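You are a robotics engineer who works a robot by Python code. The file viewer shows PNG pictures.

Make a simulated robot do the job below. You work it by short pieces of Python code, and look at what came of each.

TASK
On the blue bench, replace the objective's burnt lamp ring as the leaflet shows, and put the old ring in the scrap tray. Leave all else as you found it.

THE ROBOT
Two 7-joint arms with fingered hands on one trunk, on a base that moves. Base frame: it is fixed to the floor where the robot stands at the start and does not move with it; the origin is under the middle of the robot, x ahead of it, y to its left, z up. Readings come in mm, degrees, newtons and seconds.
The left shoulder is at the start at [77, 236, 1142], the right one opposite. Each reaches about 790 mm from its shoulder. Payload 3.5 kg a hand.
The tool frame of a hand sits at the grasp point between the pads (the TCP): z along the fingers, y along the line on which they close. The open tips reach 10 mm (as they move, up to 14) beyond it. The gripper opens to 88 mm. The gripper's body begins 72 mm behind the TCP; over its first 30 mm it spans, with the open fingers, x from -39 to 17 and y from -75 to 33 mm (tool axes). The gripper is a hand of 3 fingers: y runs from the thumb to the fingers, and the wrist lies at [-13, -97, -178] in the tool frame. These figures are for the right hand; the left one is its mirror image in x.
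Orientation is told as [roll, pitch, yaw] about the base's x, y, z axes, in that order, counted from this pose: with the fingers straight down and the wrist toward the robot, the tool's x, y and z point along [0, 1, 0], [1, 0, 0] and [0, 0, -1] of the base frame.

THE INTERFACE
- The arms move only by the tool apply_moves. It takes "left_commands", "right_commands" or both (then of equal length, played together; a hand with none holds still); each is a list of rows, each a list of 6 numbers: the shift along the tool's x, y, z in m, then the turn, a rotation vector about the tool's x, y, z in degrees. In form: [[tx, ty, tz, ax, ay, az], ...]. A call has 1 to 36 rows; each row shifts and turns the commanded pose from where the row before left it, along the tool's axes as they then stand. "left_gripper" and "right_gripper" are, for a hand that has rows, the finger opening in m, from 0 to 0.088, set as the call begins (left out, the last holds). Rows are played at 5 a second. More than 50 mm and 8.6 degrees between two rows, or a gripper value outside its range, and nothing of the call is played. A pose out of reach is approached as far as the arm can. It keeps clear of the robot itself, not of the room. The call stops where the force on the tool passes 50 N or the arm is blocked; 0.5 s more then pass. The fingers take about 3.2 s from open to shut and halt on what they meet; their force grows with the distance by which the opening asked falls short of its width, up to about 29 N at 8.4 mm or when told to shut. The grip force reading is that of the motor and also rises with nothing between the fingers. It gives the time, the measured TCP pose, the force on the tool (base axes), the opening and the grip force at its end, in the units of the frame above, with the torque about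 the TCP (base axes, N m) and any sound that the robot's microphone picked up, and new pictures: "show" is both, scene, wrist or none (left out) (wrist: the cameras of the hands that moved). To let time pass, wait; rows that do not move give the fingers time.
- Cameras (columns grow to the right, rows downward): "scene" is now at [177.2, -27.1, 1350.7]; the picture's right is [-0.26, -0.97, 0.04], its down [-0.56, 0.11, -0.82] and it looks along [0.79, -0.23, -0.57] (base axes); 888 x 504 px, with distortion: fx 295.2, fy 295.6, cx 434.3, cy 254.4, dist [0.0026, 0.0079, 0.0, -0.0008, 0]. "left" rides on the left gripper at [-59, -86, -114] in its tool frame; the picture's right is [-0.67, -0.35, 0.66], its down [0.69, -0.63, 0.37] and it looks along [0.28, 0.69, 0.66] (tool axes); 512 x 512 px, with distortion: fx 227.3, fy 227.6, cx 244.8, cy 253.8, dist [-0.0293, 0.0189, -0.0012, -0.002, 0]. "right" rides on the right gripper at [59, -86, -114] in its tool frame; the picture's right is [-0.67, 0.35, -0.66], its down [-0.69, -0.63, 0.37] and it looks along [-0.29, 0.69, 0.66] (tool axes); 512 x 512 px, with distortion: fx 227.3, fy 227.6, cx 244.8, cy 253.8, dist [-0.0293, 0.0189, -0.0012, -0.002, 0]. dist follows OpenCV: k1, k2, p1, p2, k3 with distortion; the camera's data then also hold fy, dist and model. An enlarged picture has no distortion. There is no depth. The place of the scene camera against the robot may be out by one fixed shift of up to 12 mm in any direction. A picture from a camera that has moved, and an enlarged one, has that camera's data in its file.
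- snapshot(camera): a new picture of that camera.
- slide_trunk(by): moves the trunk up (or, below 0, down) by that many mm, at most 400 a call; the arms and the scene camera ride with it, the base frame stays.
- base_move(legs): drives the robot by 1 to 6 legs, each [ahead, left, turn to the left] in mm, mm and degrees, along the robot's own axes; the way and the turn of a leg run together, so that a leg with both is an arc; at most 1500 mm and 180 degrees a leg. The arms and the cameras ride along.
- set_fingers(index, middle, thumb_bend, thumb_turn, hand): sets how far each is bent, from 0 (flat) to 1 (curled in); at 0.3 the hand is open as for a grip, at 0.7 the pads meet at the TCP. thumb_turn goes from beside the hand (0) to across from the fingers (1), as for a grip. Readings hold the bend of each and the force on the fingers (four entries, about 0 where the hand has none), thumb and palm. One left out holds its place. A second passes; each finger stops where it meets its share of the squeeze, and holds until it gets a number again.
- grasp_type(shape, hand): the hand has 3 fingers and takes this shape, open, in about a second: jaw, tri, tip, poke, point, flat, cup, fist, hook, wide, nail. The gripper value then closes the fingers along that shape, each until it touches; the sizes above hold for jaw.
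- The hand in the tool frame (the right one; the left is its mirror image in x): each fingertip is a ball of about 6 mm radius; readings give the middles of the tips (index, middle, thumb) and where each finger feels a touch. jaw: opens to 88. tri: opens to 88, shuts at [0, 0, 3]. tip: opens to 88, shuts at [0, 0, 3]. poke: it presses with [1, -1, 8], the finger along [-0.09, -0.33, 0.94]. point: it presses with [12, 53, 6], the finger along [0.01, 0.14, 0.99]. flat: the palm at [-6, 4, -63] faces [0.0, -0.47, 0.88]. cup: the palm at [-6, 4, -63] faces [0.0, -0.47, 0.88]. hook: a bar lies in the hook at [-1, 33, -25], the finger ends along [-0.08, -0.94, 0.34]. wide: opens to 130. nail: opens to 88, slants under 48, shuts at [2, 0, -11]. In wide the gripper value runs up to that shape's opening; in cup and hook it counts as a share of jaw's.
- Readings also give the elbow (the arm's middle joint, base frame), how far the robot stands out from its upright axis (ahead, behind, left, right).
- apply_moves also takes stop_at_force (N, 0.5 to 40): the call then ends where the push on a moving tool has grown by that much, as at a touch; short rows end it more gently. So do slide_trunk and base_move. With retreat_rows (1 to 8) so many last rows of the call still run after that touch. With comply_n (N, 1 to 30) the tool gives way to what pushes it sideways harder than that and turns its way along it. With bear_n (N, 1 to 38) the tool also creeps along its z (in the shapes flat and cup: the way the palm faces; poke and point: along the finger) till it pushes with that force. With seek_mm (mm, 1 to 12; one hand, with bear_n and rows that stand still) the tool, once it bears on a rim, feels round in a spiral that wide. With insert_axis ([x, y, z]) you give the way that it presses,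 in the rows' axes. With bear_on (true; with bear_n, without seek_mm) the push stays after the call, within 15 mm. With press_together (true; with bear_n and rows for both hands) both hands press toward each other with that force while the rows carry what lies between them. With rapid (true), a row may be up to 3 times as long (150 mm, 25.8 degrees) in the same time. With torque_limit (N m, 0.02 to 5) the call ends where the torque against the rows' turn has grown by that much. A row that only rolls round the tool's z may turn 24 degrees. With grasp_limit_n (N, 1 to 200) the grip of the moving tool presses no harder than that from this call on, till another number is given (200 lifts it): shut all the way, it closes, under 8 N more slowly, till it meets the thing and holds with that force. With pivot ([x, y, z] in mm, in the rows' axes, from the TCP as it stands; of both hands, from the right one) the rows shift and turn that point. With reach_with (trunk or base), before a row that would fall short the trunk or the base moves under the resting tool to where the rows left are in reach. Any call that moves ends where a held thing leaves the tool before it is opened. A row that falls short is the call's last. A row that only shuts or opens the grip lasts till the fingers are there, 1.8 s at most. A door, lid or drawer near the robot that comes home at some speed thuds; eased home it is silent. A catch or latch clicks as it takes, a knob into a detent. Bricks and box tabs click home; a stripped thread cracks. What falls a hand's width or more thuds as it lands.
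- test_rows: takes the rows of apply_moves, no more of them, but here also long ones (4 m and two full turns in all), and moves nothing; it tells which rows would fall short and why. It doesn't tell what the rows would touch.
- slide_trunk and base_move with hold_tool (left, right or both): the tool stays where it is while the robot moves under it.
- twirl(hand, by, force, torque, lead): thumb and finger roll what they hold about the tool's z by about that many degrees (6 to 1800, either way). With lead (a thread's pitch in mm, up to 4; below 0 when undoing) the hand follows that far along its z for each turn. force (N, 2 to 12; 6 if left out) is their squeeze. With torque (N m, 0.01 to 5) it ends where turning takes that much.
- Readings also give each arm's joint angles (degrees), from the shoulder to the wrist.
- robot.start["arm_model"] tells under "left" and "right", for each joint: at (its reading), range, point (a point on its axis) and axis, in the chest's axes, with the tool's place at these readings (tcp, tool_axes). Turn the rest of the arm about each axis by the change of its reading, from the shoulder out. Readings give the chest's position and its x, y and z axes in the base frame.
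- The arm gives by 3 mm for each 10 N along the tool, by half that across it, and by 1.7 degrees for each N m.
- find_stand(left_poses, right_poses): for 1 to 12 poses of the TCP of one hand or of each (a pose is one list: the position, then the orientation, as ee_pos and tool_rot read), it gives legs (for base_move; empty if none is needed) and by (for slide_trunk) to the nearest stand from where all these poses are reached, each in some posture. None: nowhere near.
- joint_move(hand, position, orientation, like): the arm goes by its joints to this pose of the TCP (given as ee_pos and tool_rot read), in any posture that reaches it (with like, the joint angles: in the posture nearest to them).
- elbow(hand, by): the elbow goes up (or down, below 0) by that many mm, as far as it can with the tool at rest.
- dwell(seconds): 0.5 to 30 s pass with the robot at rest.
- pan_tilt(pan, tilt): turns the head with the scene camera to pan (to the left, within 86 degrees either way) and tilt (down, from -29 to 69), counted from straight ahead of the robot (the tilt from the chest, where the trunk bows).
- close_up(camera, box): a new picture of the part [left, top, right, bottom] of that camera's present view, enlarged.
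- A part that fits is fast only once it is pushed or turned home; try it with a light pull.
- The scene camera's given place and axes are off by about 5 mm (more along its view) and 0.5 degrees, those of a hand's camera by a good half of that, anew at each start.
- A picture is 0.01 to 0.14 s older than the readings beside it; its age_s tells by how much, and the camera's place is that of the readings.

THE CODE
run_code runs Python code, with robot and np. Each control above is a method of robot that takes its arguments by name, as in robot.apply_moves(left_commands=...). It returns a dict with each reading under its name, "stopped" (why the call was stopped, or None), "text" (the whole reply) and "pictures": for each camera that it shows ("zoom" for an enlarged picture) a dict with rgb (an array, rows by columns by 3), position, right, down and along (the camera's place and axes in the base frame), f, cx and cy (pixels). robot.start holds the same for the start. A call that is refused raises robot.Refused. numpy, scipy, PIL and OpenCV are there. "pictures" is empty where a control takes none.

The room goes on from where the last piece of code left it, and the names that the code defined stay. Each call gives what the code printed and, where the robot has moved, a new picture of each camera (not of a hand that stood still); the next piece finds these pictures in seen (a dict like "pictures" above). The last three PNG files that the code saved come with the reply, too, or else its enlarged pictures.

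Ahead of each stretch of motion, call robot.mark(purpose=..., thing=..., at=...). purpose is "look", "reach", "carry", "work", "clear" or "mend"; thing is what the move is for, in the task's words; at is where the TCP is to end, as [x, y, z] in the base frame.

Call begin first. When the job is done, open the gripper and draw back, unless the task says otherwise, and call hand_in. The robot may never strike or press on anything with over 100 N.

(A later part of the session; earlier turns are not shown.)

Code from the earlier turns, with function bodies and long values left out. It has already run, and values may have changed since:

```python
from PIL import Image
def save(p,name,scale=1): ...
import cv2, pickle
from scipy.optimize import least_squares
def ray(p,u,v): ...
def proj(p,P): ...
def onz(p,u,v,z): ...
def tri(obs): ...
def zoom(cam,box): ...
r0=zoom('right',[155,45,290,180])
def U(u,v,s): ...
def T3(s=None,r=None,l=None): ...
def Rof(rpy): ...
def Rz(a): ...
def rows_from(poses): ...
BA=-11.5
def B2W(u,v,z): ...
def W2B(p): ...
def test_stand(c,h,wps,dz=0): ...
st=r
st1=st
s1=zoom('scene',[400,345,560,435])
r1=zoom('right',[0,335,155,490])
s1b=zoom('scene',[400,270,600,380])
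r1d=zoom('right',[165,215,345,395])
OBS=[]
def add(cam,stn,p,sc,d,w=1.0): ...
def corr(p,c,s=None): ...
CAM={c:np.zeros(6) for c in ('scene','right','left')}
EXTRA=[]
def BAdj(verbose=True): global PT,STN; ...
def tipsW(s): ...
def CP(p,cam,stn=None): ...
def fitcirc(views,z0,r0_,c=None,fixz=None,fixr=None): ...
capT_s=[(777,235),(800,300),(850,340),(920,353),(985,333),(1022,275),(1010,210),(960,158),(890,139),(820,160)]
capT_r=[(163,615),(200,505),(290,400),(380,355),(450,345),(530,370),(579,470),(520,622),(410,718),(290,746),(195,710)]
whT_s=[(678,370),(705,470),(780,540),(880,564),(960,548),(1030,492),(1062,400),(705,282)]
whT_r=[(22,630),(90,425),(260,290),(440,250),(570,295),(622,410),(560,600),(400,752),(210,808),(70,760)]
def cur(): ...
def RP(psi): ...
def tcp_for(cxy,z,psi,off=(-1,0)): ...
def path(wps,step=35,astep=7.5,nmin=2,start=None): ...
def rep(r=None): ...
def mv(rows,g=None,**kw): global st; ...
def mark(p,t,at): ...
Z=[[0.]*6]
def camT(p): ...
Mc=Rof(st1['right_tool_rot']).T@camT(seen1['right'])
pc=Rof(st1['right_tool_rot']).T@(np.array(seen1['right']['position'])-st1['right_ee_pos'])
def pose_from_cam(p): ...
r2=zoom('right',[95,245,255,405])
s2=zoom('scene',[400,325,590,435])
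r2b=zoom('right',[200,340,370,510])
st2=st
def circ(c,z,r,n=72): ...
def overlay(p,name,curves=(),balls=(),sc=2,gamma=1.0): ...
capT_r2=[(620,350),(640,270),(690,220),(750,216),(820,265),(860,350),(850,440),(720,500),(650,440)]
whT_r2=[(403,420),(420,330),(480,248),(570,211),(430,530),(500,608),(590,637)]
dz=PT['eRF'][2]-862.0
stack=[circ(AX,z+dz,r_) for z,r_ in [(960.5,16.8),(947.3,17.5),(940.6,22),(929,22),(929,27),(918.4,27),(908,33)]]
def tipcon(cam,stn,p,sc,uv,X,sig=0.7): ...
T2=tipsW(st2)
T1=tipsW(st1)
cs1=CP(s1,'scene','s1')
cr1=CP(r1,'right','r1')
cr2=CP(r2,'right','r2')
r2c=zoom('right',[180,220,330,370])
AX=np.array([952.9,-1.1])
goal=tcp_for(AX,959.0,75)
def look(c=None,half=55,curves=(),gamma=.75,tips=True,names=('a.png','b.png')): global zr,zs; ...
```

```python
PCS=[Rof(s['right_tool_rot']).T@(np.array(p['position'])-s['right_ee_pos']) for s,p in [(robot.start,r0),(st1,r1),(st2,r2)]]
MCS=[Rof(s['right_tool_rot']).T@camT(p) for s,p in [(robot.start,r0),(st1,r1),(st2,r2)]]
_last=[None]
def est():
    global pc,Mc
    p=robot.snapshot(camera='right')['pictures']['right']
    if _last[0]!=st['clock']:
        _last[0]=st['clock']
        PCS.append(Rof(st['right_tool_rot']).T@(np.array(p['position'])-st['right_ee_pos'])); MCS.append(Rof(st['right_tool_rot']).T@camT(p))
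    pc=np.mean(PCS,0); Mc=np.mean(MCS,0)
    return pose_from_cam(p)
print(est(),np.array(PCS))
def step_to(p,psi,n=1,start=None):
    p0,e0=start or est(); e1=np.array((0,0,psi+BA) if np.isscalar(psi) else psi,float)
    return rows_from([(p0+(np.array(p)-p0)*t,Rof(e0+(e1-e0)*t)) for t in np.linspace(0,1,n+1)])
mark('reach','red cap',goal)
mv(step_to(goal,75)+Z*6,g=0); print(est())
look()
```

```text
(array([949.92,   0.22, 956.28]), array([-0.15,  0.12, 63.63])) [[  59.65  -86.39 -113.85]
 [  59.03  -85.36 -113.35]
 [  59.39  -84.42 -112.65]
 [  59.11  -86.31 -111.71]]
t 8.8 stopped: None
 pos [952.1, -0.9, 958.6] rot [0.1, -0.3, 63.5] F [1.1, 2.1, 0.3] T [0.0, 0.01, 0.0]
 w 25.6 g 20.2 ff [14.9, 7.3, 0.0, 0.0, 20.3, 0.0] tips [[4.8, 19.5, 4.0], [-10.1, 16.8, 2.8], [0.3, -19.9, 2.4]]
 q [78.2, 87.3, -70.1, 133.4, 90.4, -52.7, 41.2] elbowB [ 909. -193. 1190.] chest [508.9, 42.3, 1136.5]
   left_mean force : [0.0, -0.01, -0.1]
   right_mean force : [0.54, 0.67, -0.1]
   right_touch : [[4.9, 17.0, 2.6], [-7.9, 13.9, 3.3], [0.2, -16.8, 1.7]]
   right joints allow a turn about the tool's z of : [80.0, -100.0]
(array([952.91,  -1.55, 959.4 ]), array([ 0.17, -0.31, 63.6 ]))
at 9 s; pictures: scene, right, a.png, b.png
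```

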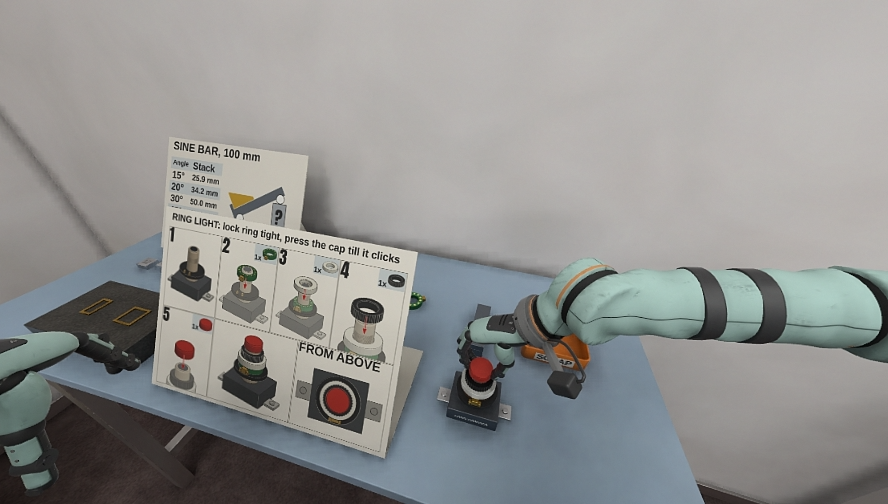

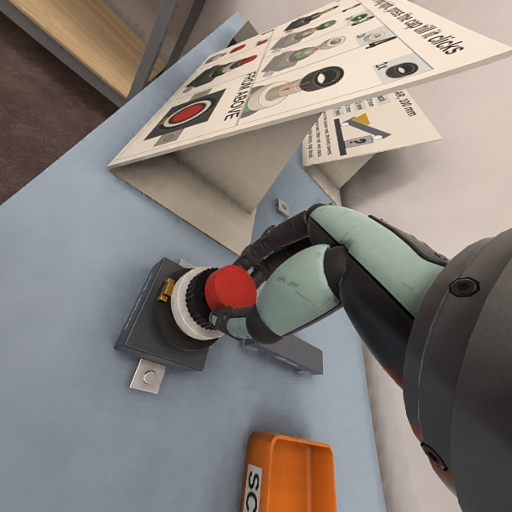

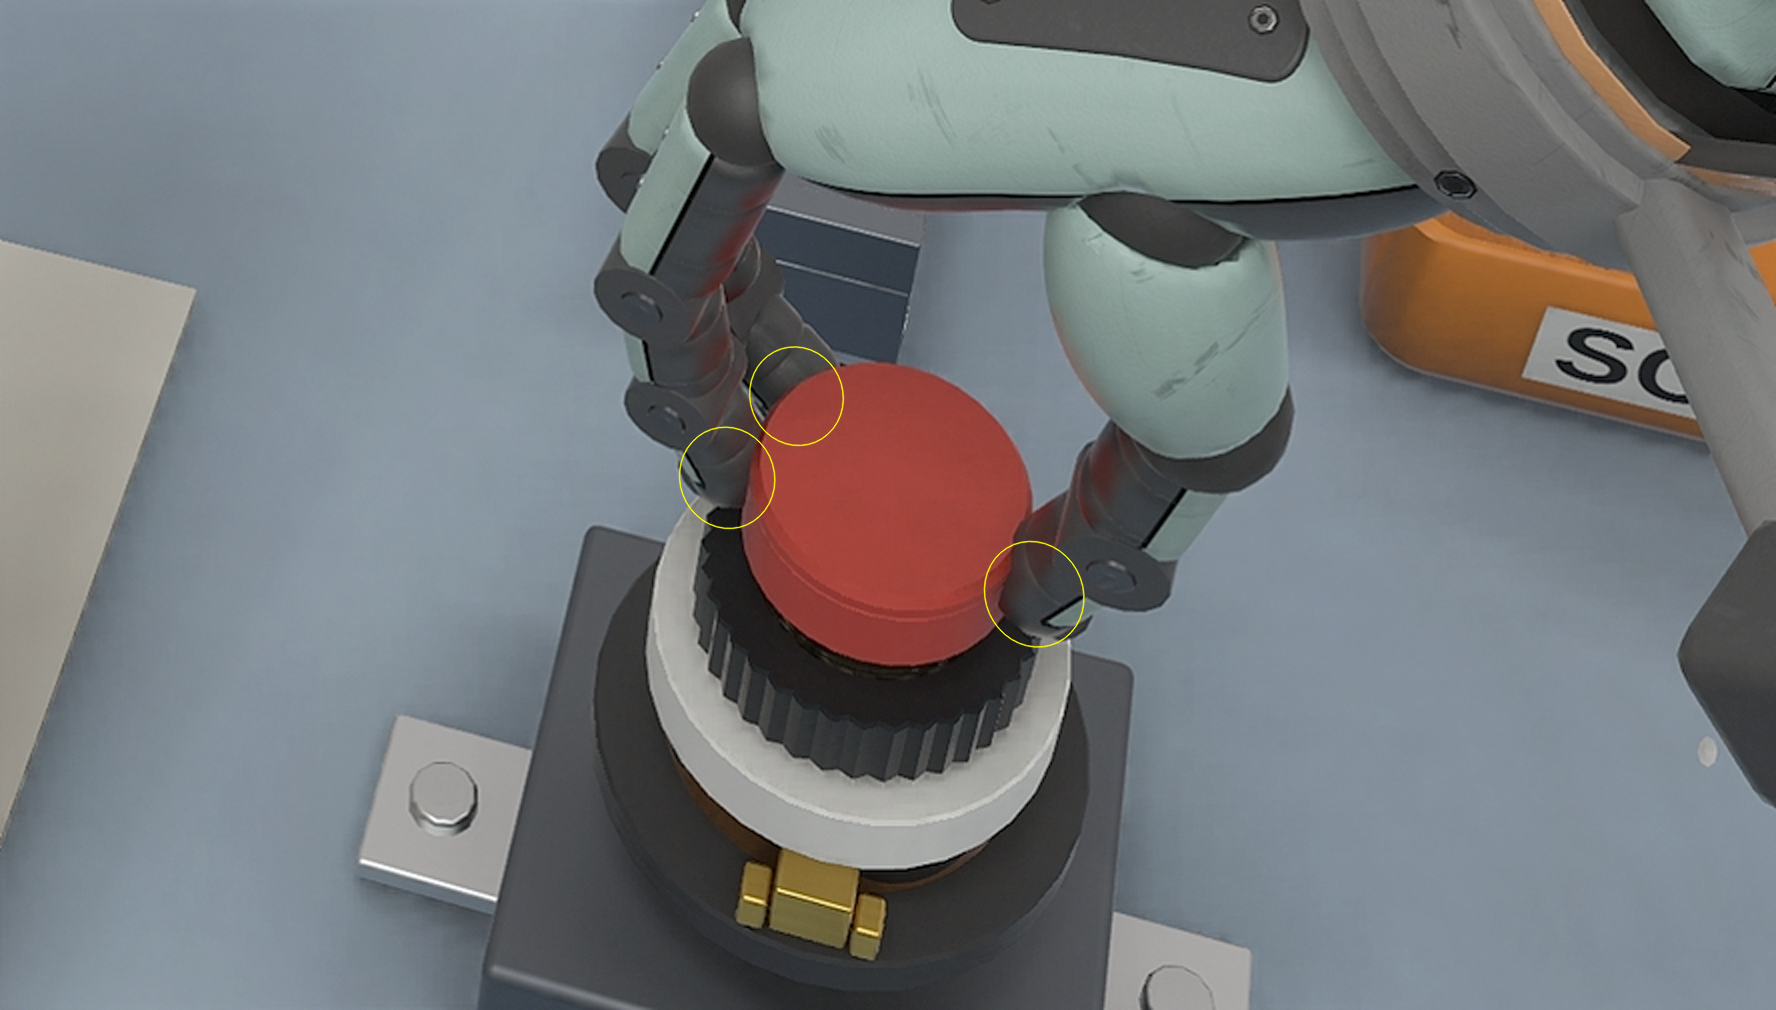

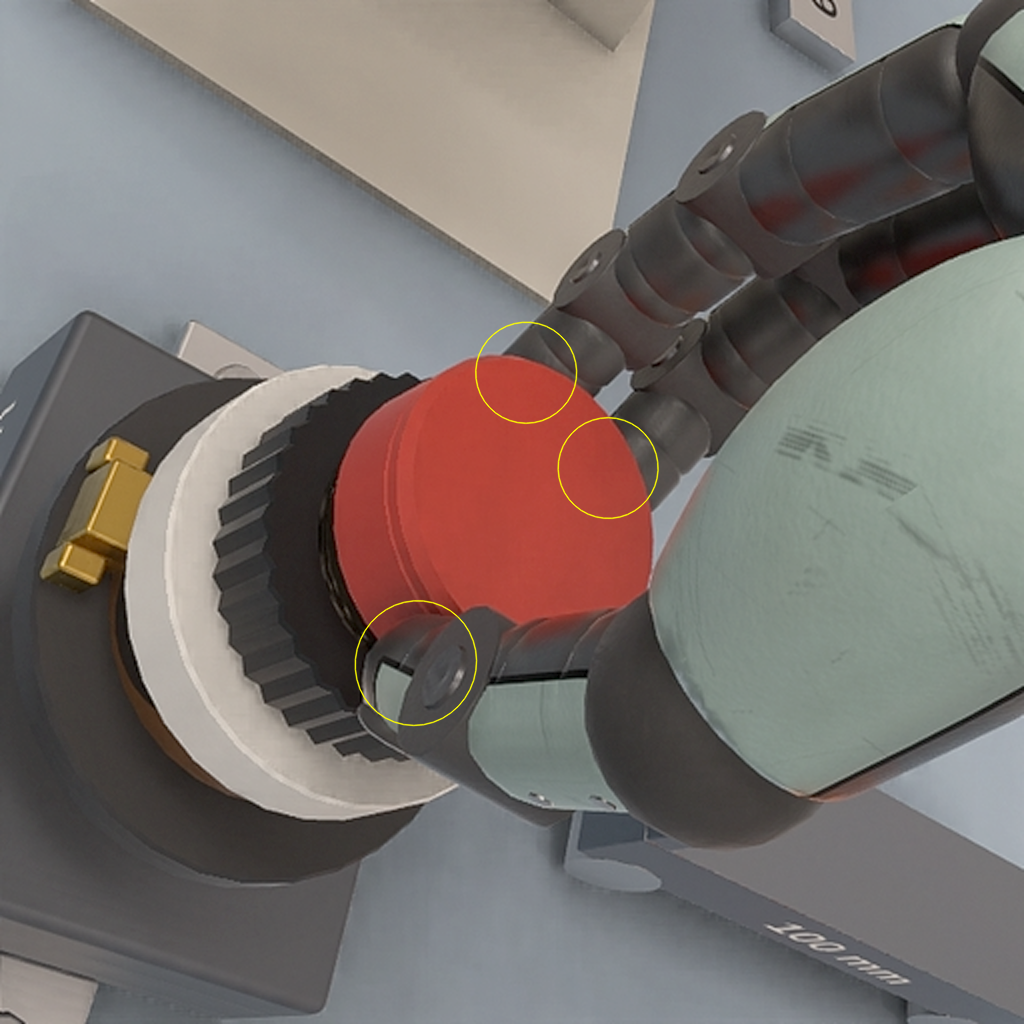

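```python
G={}
G['cap']=dict(st=st,pose=est(),zs=zs,zr=zr)
def up(ds): return [[0,0,-d/1000,0,0,0] for d in ds]
mark('work','red cap',goal+[0,0,28])
mv(up([1.5,2,2,2.5,3,4,6,7])); print(est())
look(np.r_[AX,965])
```

```text
t 10.9 stopped: None
 pos [951.5, -2.0, 987.2] rot [0.0, -0.4, 63.6] F [0.0, -0.4, -0.6] T [0.01, -0.01, 0.01]
 w 21.7 g 20.4 ff [16.7, 4.3, 0.1, 0.0, 18.5, 0.0] tips [[7.3, 20.2, 4.4], [-10.0, 13.7, 2.1], [3.1, -20.1, 1.3]]
 q [81.7, 88.9, -68.4, 133.4, 97.3, -55.4, 39.9] elbowB [ 907. -197. 1202.] chest [508.3, 41.9, 1136.6]
   right_touch : [[5.9, 18.0, 4.4], [-5.9, 9.8, 3.6], [4.1, -16.1, 1.6]]
   right joints allow a turn about the tool's z of : [80.0, -90.0]
   heard : pop
(array([951.98,  -1.39, 987.67]), array([ 0.11, -0.29, 63.55]))
at 11 s; pictures: scene, right, a.png, b.png
```

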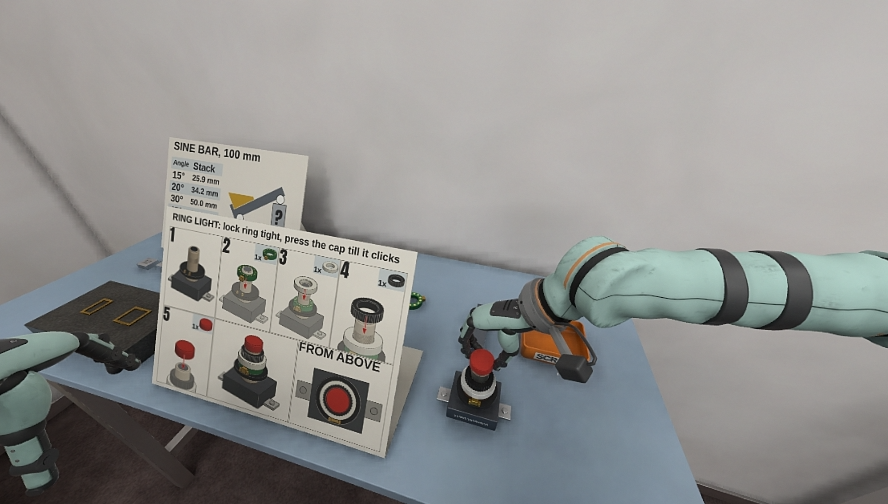

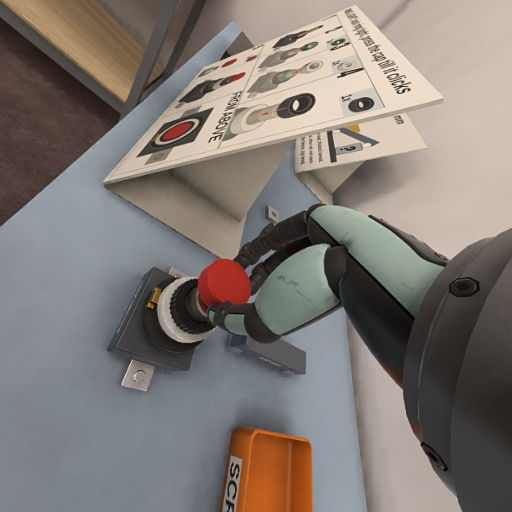

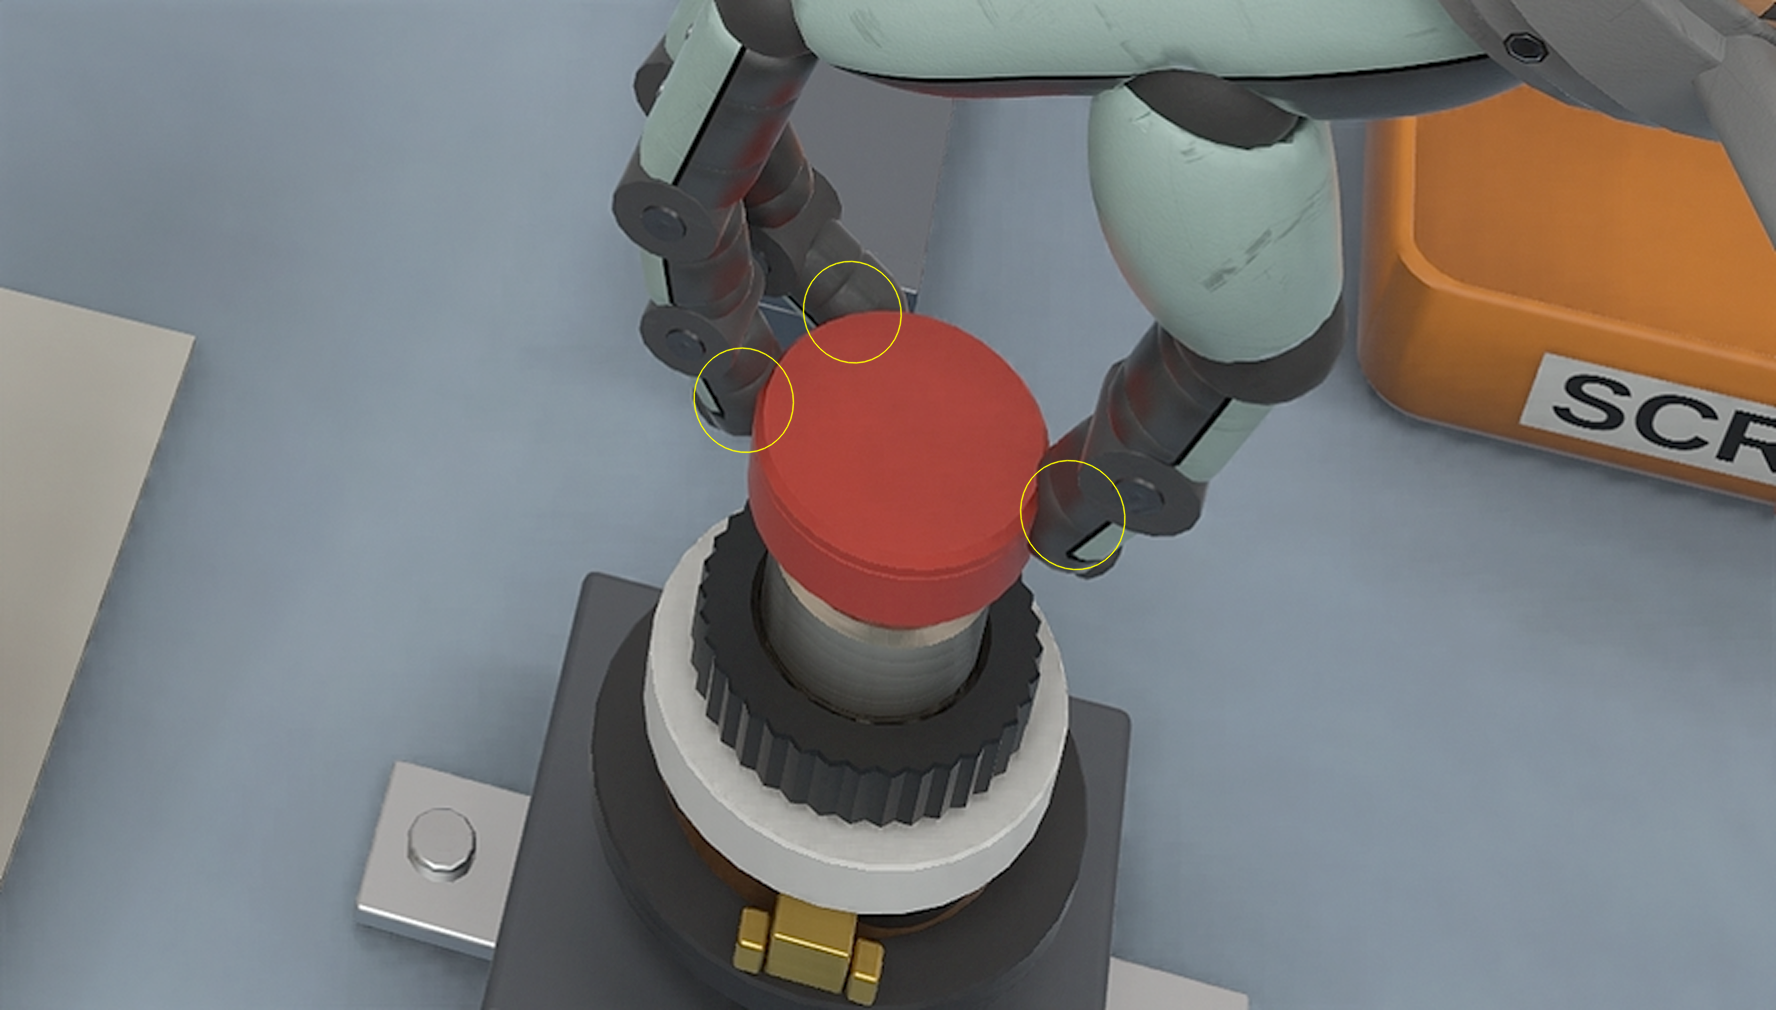

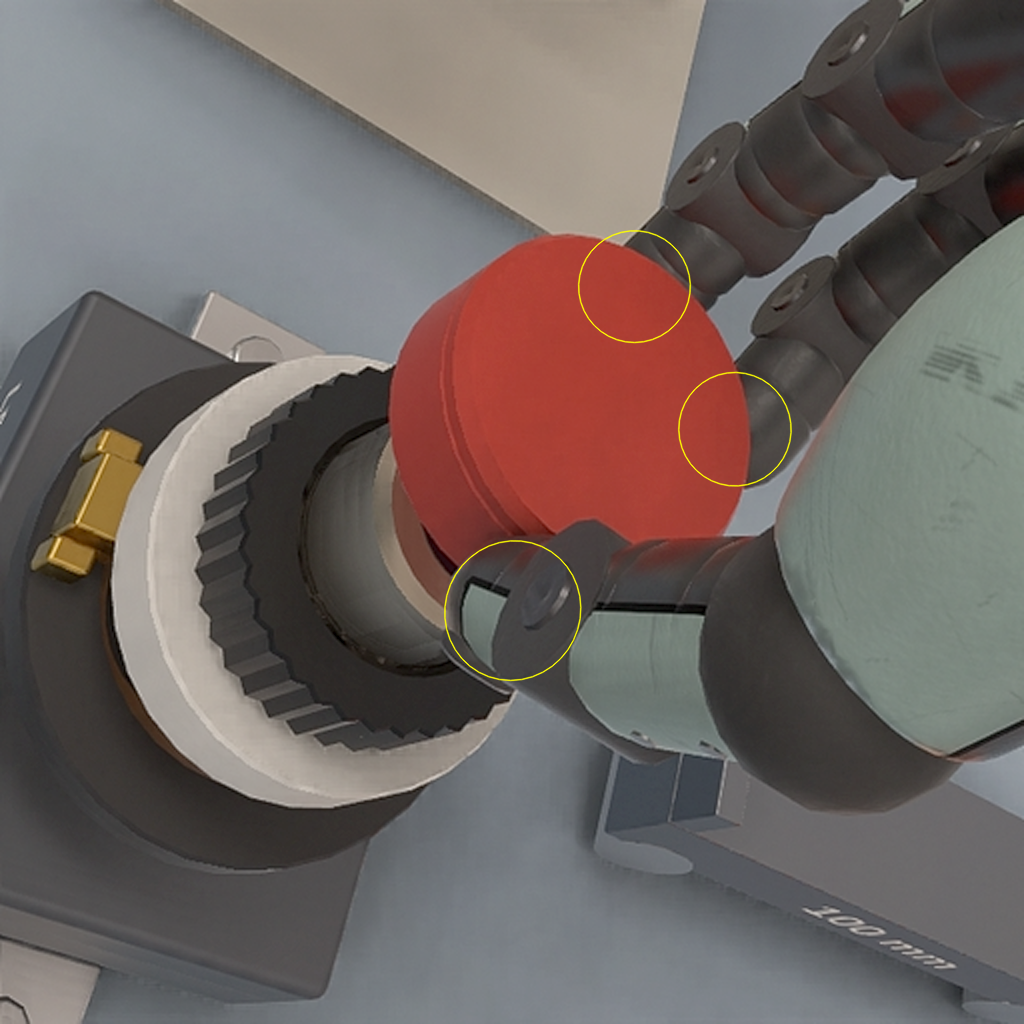

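```python
def fit3d(items,c0,tilt=True):
    """items: (pic, scale, pts, radius, dz along the normal). Returns centre, normal, max residual"""
    def un(x):
        n=np.r_[x[3:5] if tilt else (0,0),1]; return x[:3],n/np.linalg.norm(n)
    rays=[(np.array(p['position']),np.array([ray(p,*U(u,v,sc))[1] for u,v in pts]),r,dz) for p,sc,pts,r,dz in items]
    def f(x):
        c,n=un(x); res=[]
        for o,D,r,dz in rays:
            cc=c+n*dz; X=o+D*(((cc-o)@n)/(D@n))[:,None]; res.append(np.linalg.norm(X-cc,axis=1)-r)
        return np.concatenate(res)
    s=least_squares(f,np.r_[c0,0,0]); c,n=un(s.x); return c,n,np.abs(s.fun).max()
def intool(c,pose=None):
    p,e=pose or est(); return Rof(e).T@(np.array(c)-p)
c,n,e=fit3d([(zs,2,[(765,420),(790,500),(850,548),(920,557),(990,535),(1035,480),(1040,410),(980,335),(900,313),(820,335)],16.7,0),
 (zr,2,[(460,370),(475,285),(540,240),(620,248),(700,315),(745,420),(735,510),(540,510),(490,450)],16.7,0),
 (zs,2,[(765,545),(820,605),(900,627),(970,612),(1015,578)],17.5,-13.2),(zr,2,[(390,410),(405,340),(402,480),(440,552)],17.5,-13.2)],[947,1,990])
print(c,n,e,intool(c),np.degrees(np.arccos(n[2])))
PARK={'cap':B2W(985,-50,0)[:2],'lock':B2W(925,35,0)[:2],'white':B2W(992,58,0)[:2]}
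for k,v in PARK.items():
    rows=path([(tcp_for(v,960,75),75),(tcp_for(v,868,75),75)],start=est())
    print(k,v,robot.test_rows(right_commands=rows)['text'])
```

```text
[945.36   2.08 991.64] [-0.04  0.13  0.99] 1.260411372136419 [ 7.48  0.18 -3.96] 7.557653908950037
cap [ 955.26 -245.37] every row is in reach
right fingertips at the last pose, as now bent (base frame): [[956.0, -224.0, 864.0], [968.0, -238.0, 866.0], [942.0, -262.0, 866.0]]
lock [ 913.41 -150.12] every row is in reach
right fingertips at the last pose, as now bent (base frame): [[914.0, -129.0, 864.0], [926.0, -142.0, 866.0], [900.0, -166.0, 866.0]]
white [ 983.65 -140.94] every row is in reach
right fingertips at the last pose, as now bent (base frame): [[985.0, -119.0, 864.0], [997.0, -133.0, 866.0], [970.0, -157.0, 866.0]]
at 11 s; pictures: scene
```

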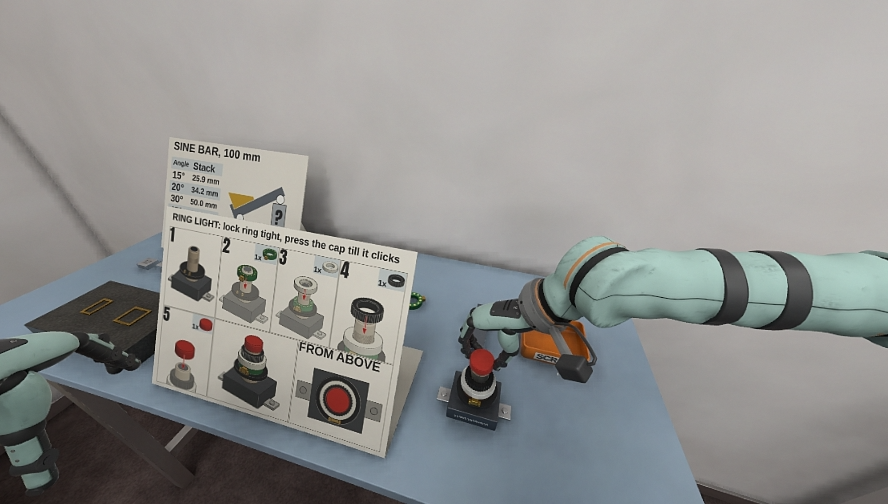

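```python
PARK['cap']=B2W(978,-38,0)[:2]
g=tcp_for(PARK['cap'],878,75,(6,0)); p0,e0=est()
mark('carry','red cap',g-[0,0,7])
mid=p0+(g-p0)*0.35; mid[2]=985
m2=g+(p0-g)*0.06; m2[2]=905
mv(path([(mid,75),(m2,75),(g,75)],step=42,start=(p0,e0)),grasp_limit_n=10); print(est())
if st['stopped'] is None and st['right_grasp_force']>3:
    mv(up([-1.5]*8),stop_at_force=2.5); print(est())
look()
```

```text
t 13.2 stopped: None
 pos [954.7, -235.3, 878.8] rot [0.0, 0.0, 63.2] F [0.0, 0.0, -0.2] T [0.01, -0.03, 0.01]
 w 27.5 g 7.4 ff [6.3, 1.8, 0.0, 0.0, 6.3, 0.0] tips [[5.3, 19.4, 3.2], [-8.7, 16.3, 3.6], [0.6, -20.8, 1.6]]
 q [64.8, 116.9, -91.9, 122.1, 144.0, -26.0, -56.5] elbowB [ 795. -284. 1240.] chest [508.5, 41.2, 1135.5]
   right_touch : [[5.3, 16.5, 2.9], [-4.9, 13.7, 3.4], [1.3, -17.5, 1.6]]
   right joints allow a turn about the tool's z of : [10.0, -230.0]
(array([ 954.55, -235.26,  879.16]), array([-0.08,  0.07, 63.11]))
t 15.3 stopped: stopped in row 8 (right hand): the force on the tool changed by as much as was asked; the commanded pose now lies on the row's line, as far along as the tool got
 pos [953.8, -234.7, 869.9] rot [0.0, 0.0, 63.2] F [0.2, -0.6, 0.1] T [0.0, 0.02, -0.03]
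 w 26.0 g 8.1 ff [7.1, 2.0, 0.0, 0.0, 7.6, 0.0] tips [[5.3, 20.4, 4.8], [-8.7, 16.3, 3.6], [1.3, -21.0, 1.7]]
 q [64.3, 115.7, -92.7, 121.5, 144.3, -24.6, -58.3] elbowB [ 801. -285. 1233.] chest [508.5, 41.2, 1135.4]
   right_touch : [[5.4, 17.1, 3.7], [-6.2, 12.8, 3.3], [0.6, -16.8, 1.7]]
   right joints allow a turn about the tool's z of : [10.0, -230.0]
   stopped in row 8 (right hand) : the force on the tool changed by as much as was asked; the commanded pose now lies on the row's line, as far along as the tool got
(array([ 954.8 , -236.09,  871.35]), array([-0.06,  0.11, 63.16]))
at 15 s; pictures: scene, right, a.png, b.png
```

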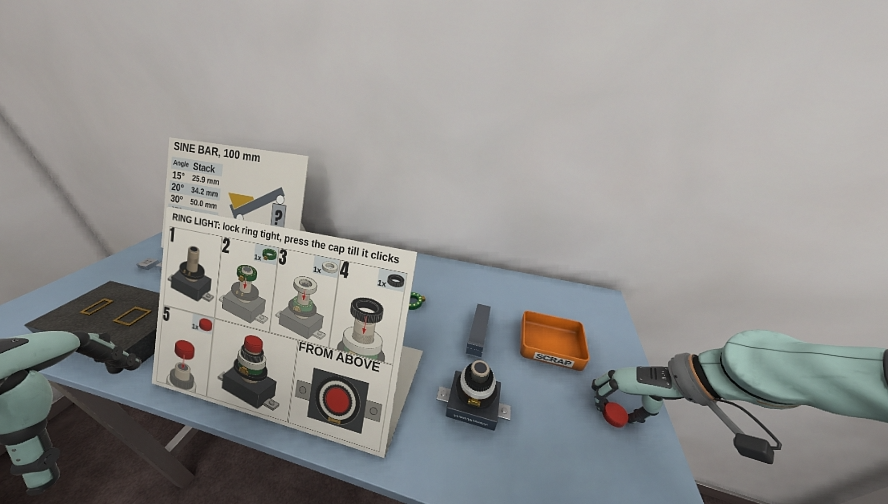

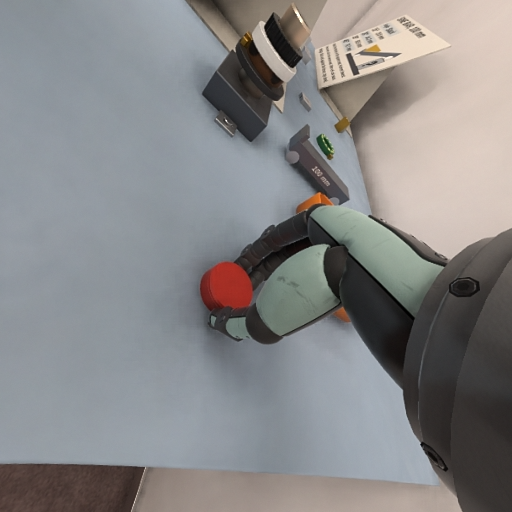

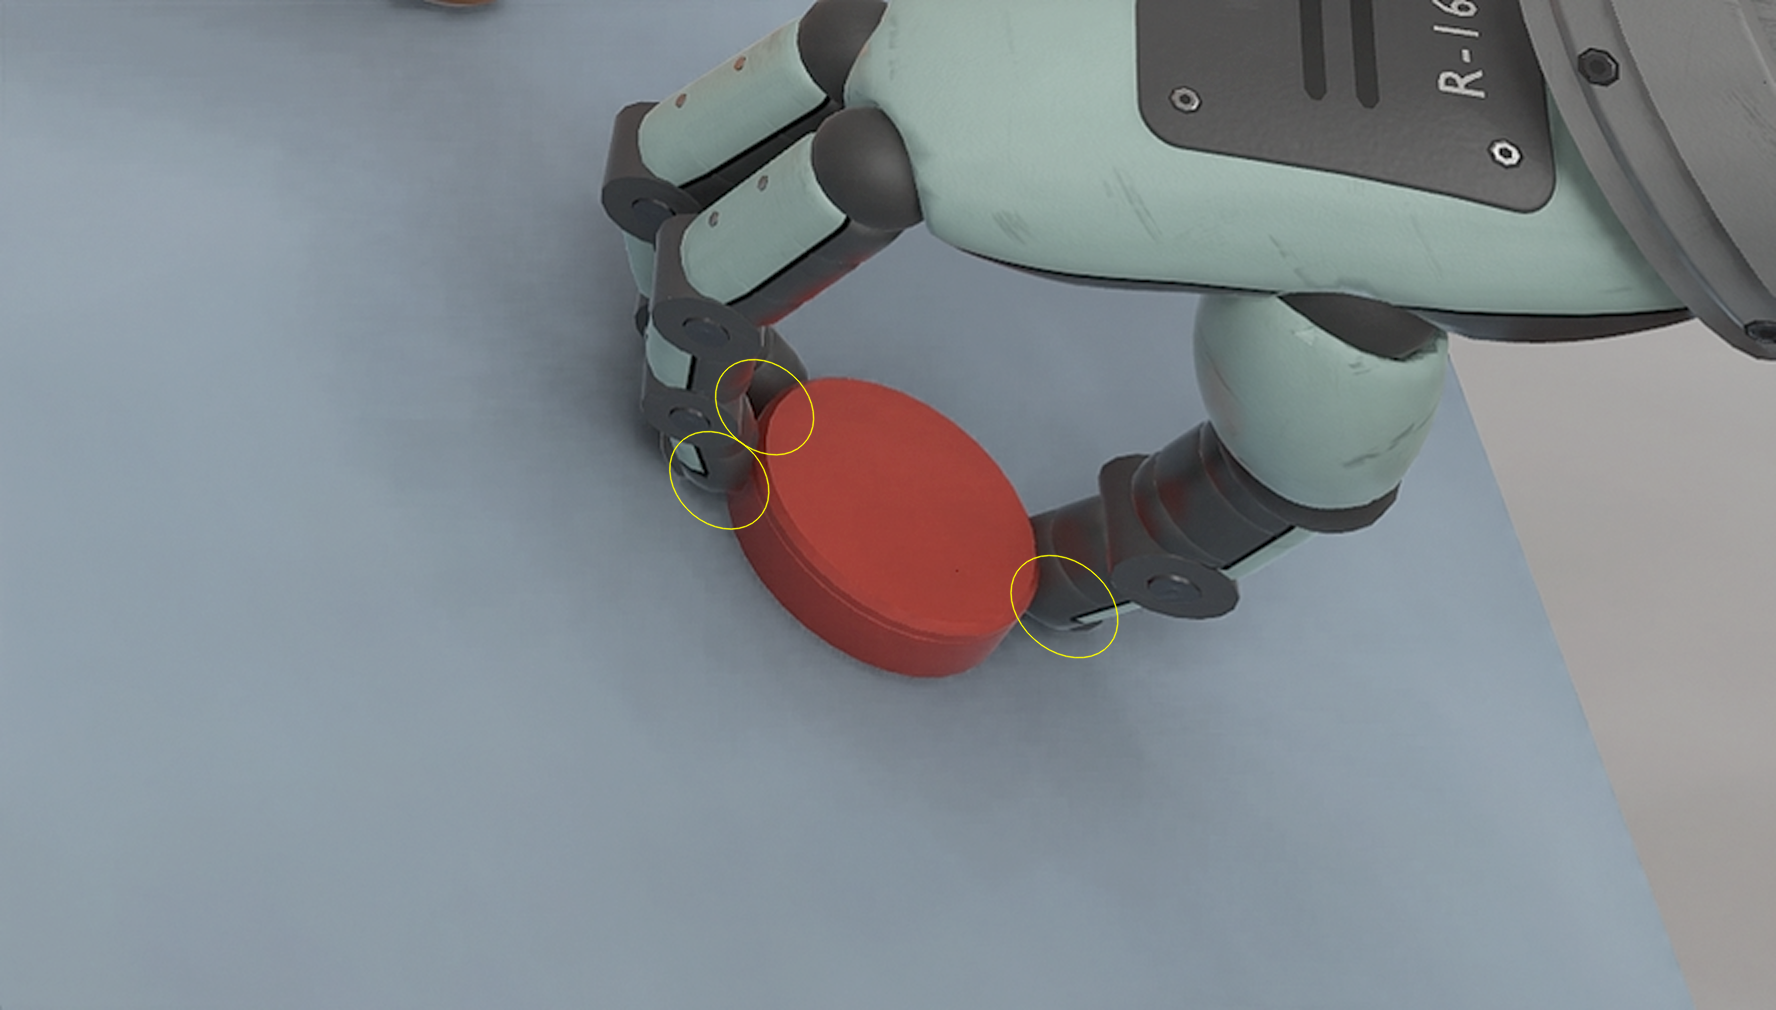

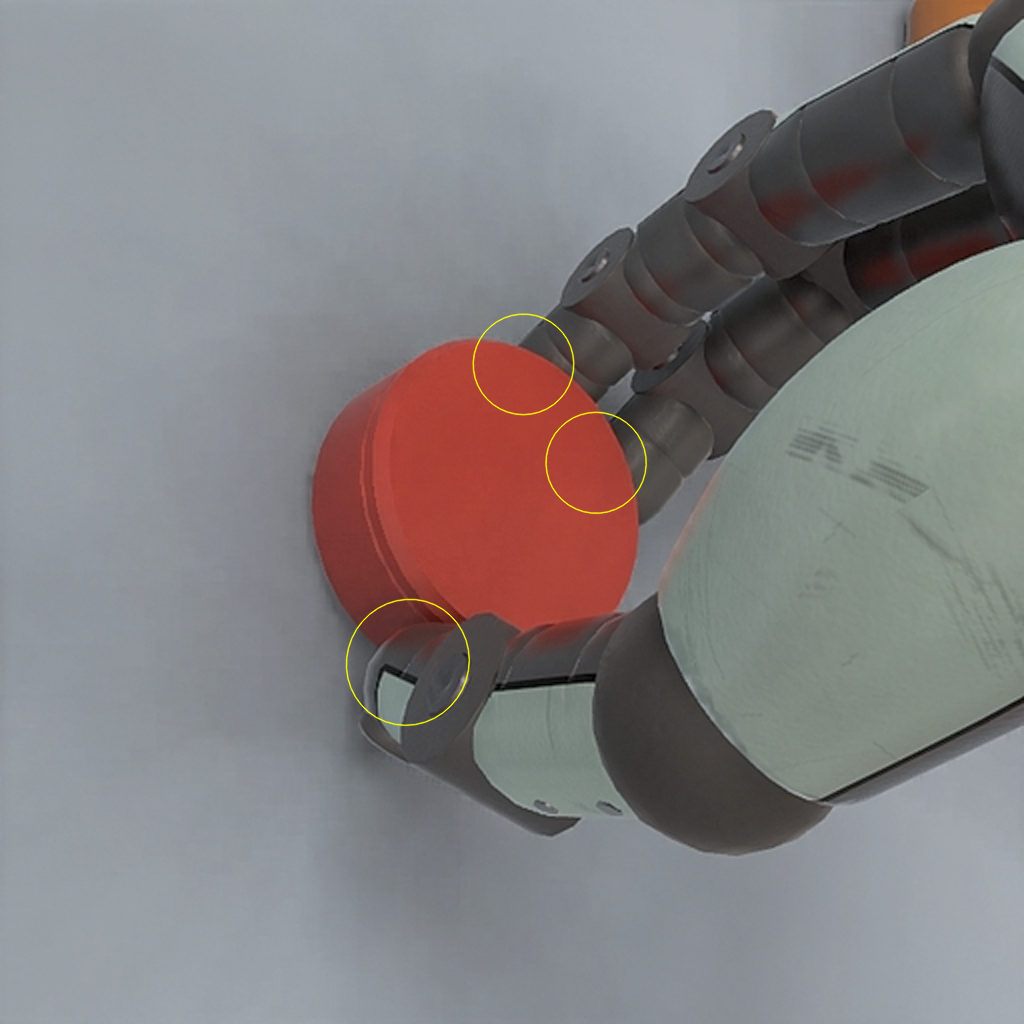

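```python
est0=est
def est():
    p,e=est0(); return (p+np.array(st['right_ee_pos']))/2,(e+np.array(st['right_tool_rot']))/2
G['cap_down']=dict(st=st,pose=est())
r3=zoom('right',[185,0,335,150]); s3=zoom('scene',[400,345,560,435]); st3=st
save(r3,'a.png',2); save(s3,'b.png',2)
p0,e0=est()
g=tcp_for(AX,941,10)
poses=[(p0,Rof(e0)),(p0+[0,0,100],RP(70)),(g+[0,0,45],RP(15)),(g,RP(10))]+[(tcp_for(AX,941,a),RP(a)) for a in (50,90,130,150,160,170,180,190)]
print(robot.test_rows(right_commands=rows_from(poses))['text'])
```

```text
right hand would fall short: row 11 (row 11: joint 5 at its end (1 is at the shoulder); short by 1.0 mm and 4.0 degrees; another posture of the arm reaches the last pose; with reach_with the robot looks for a place from which the rows are in reach)
right fingertips at the last pose, as now bent (base frame): [[933.0, -6.0, 936.0], [937.0, 8.0, 937.0], [974.0, -3.0, 938.0]]
at 15 s; pictures: scene, a.png, b.png
```

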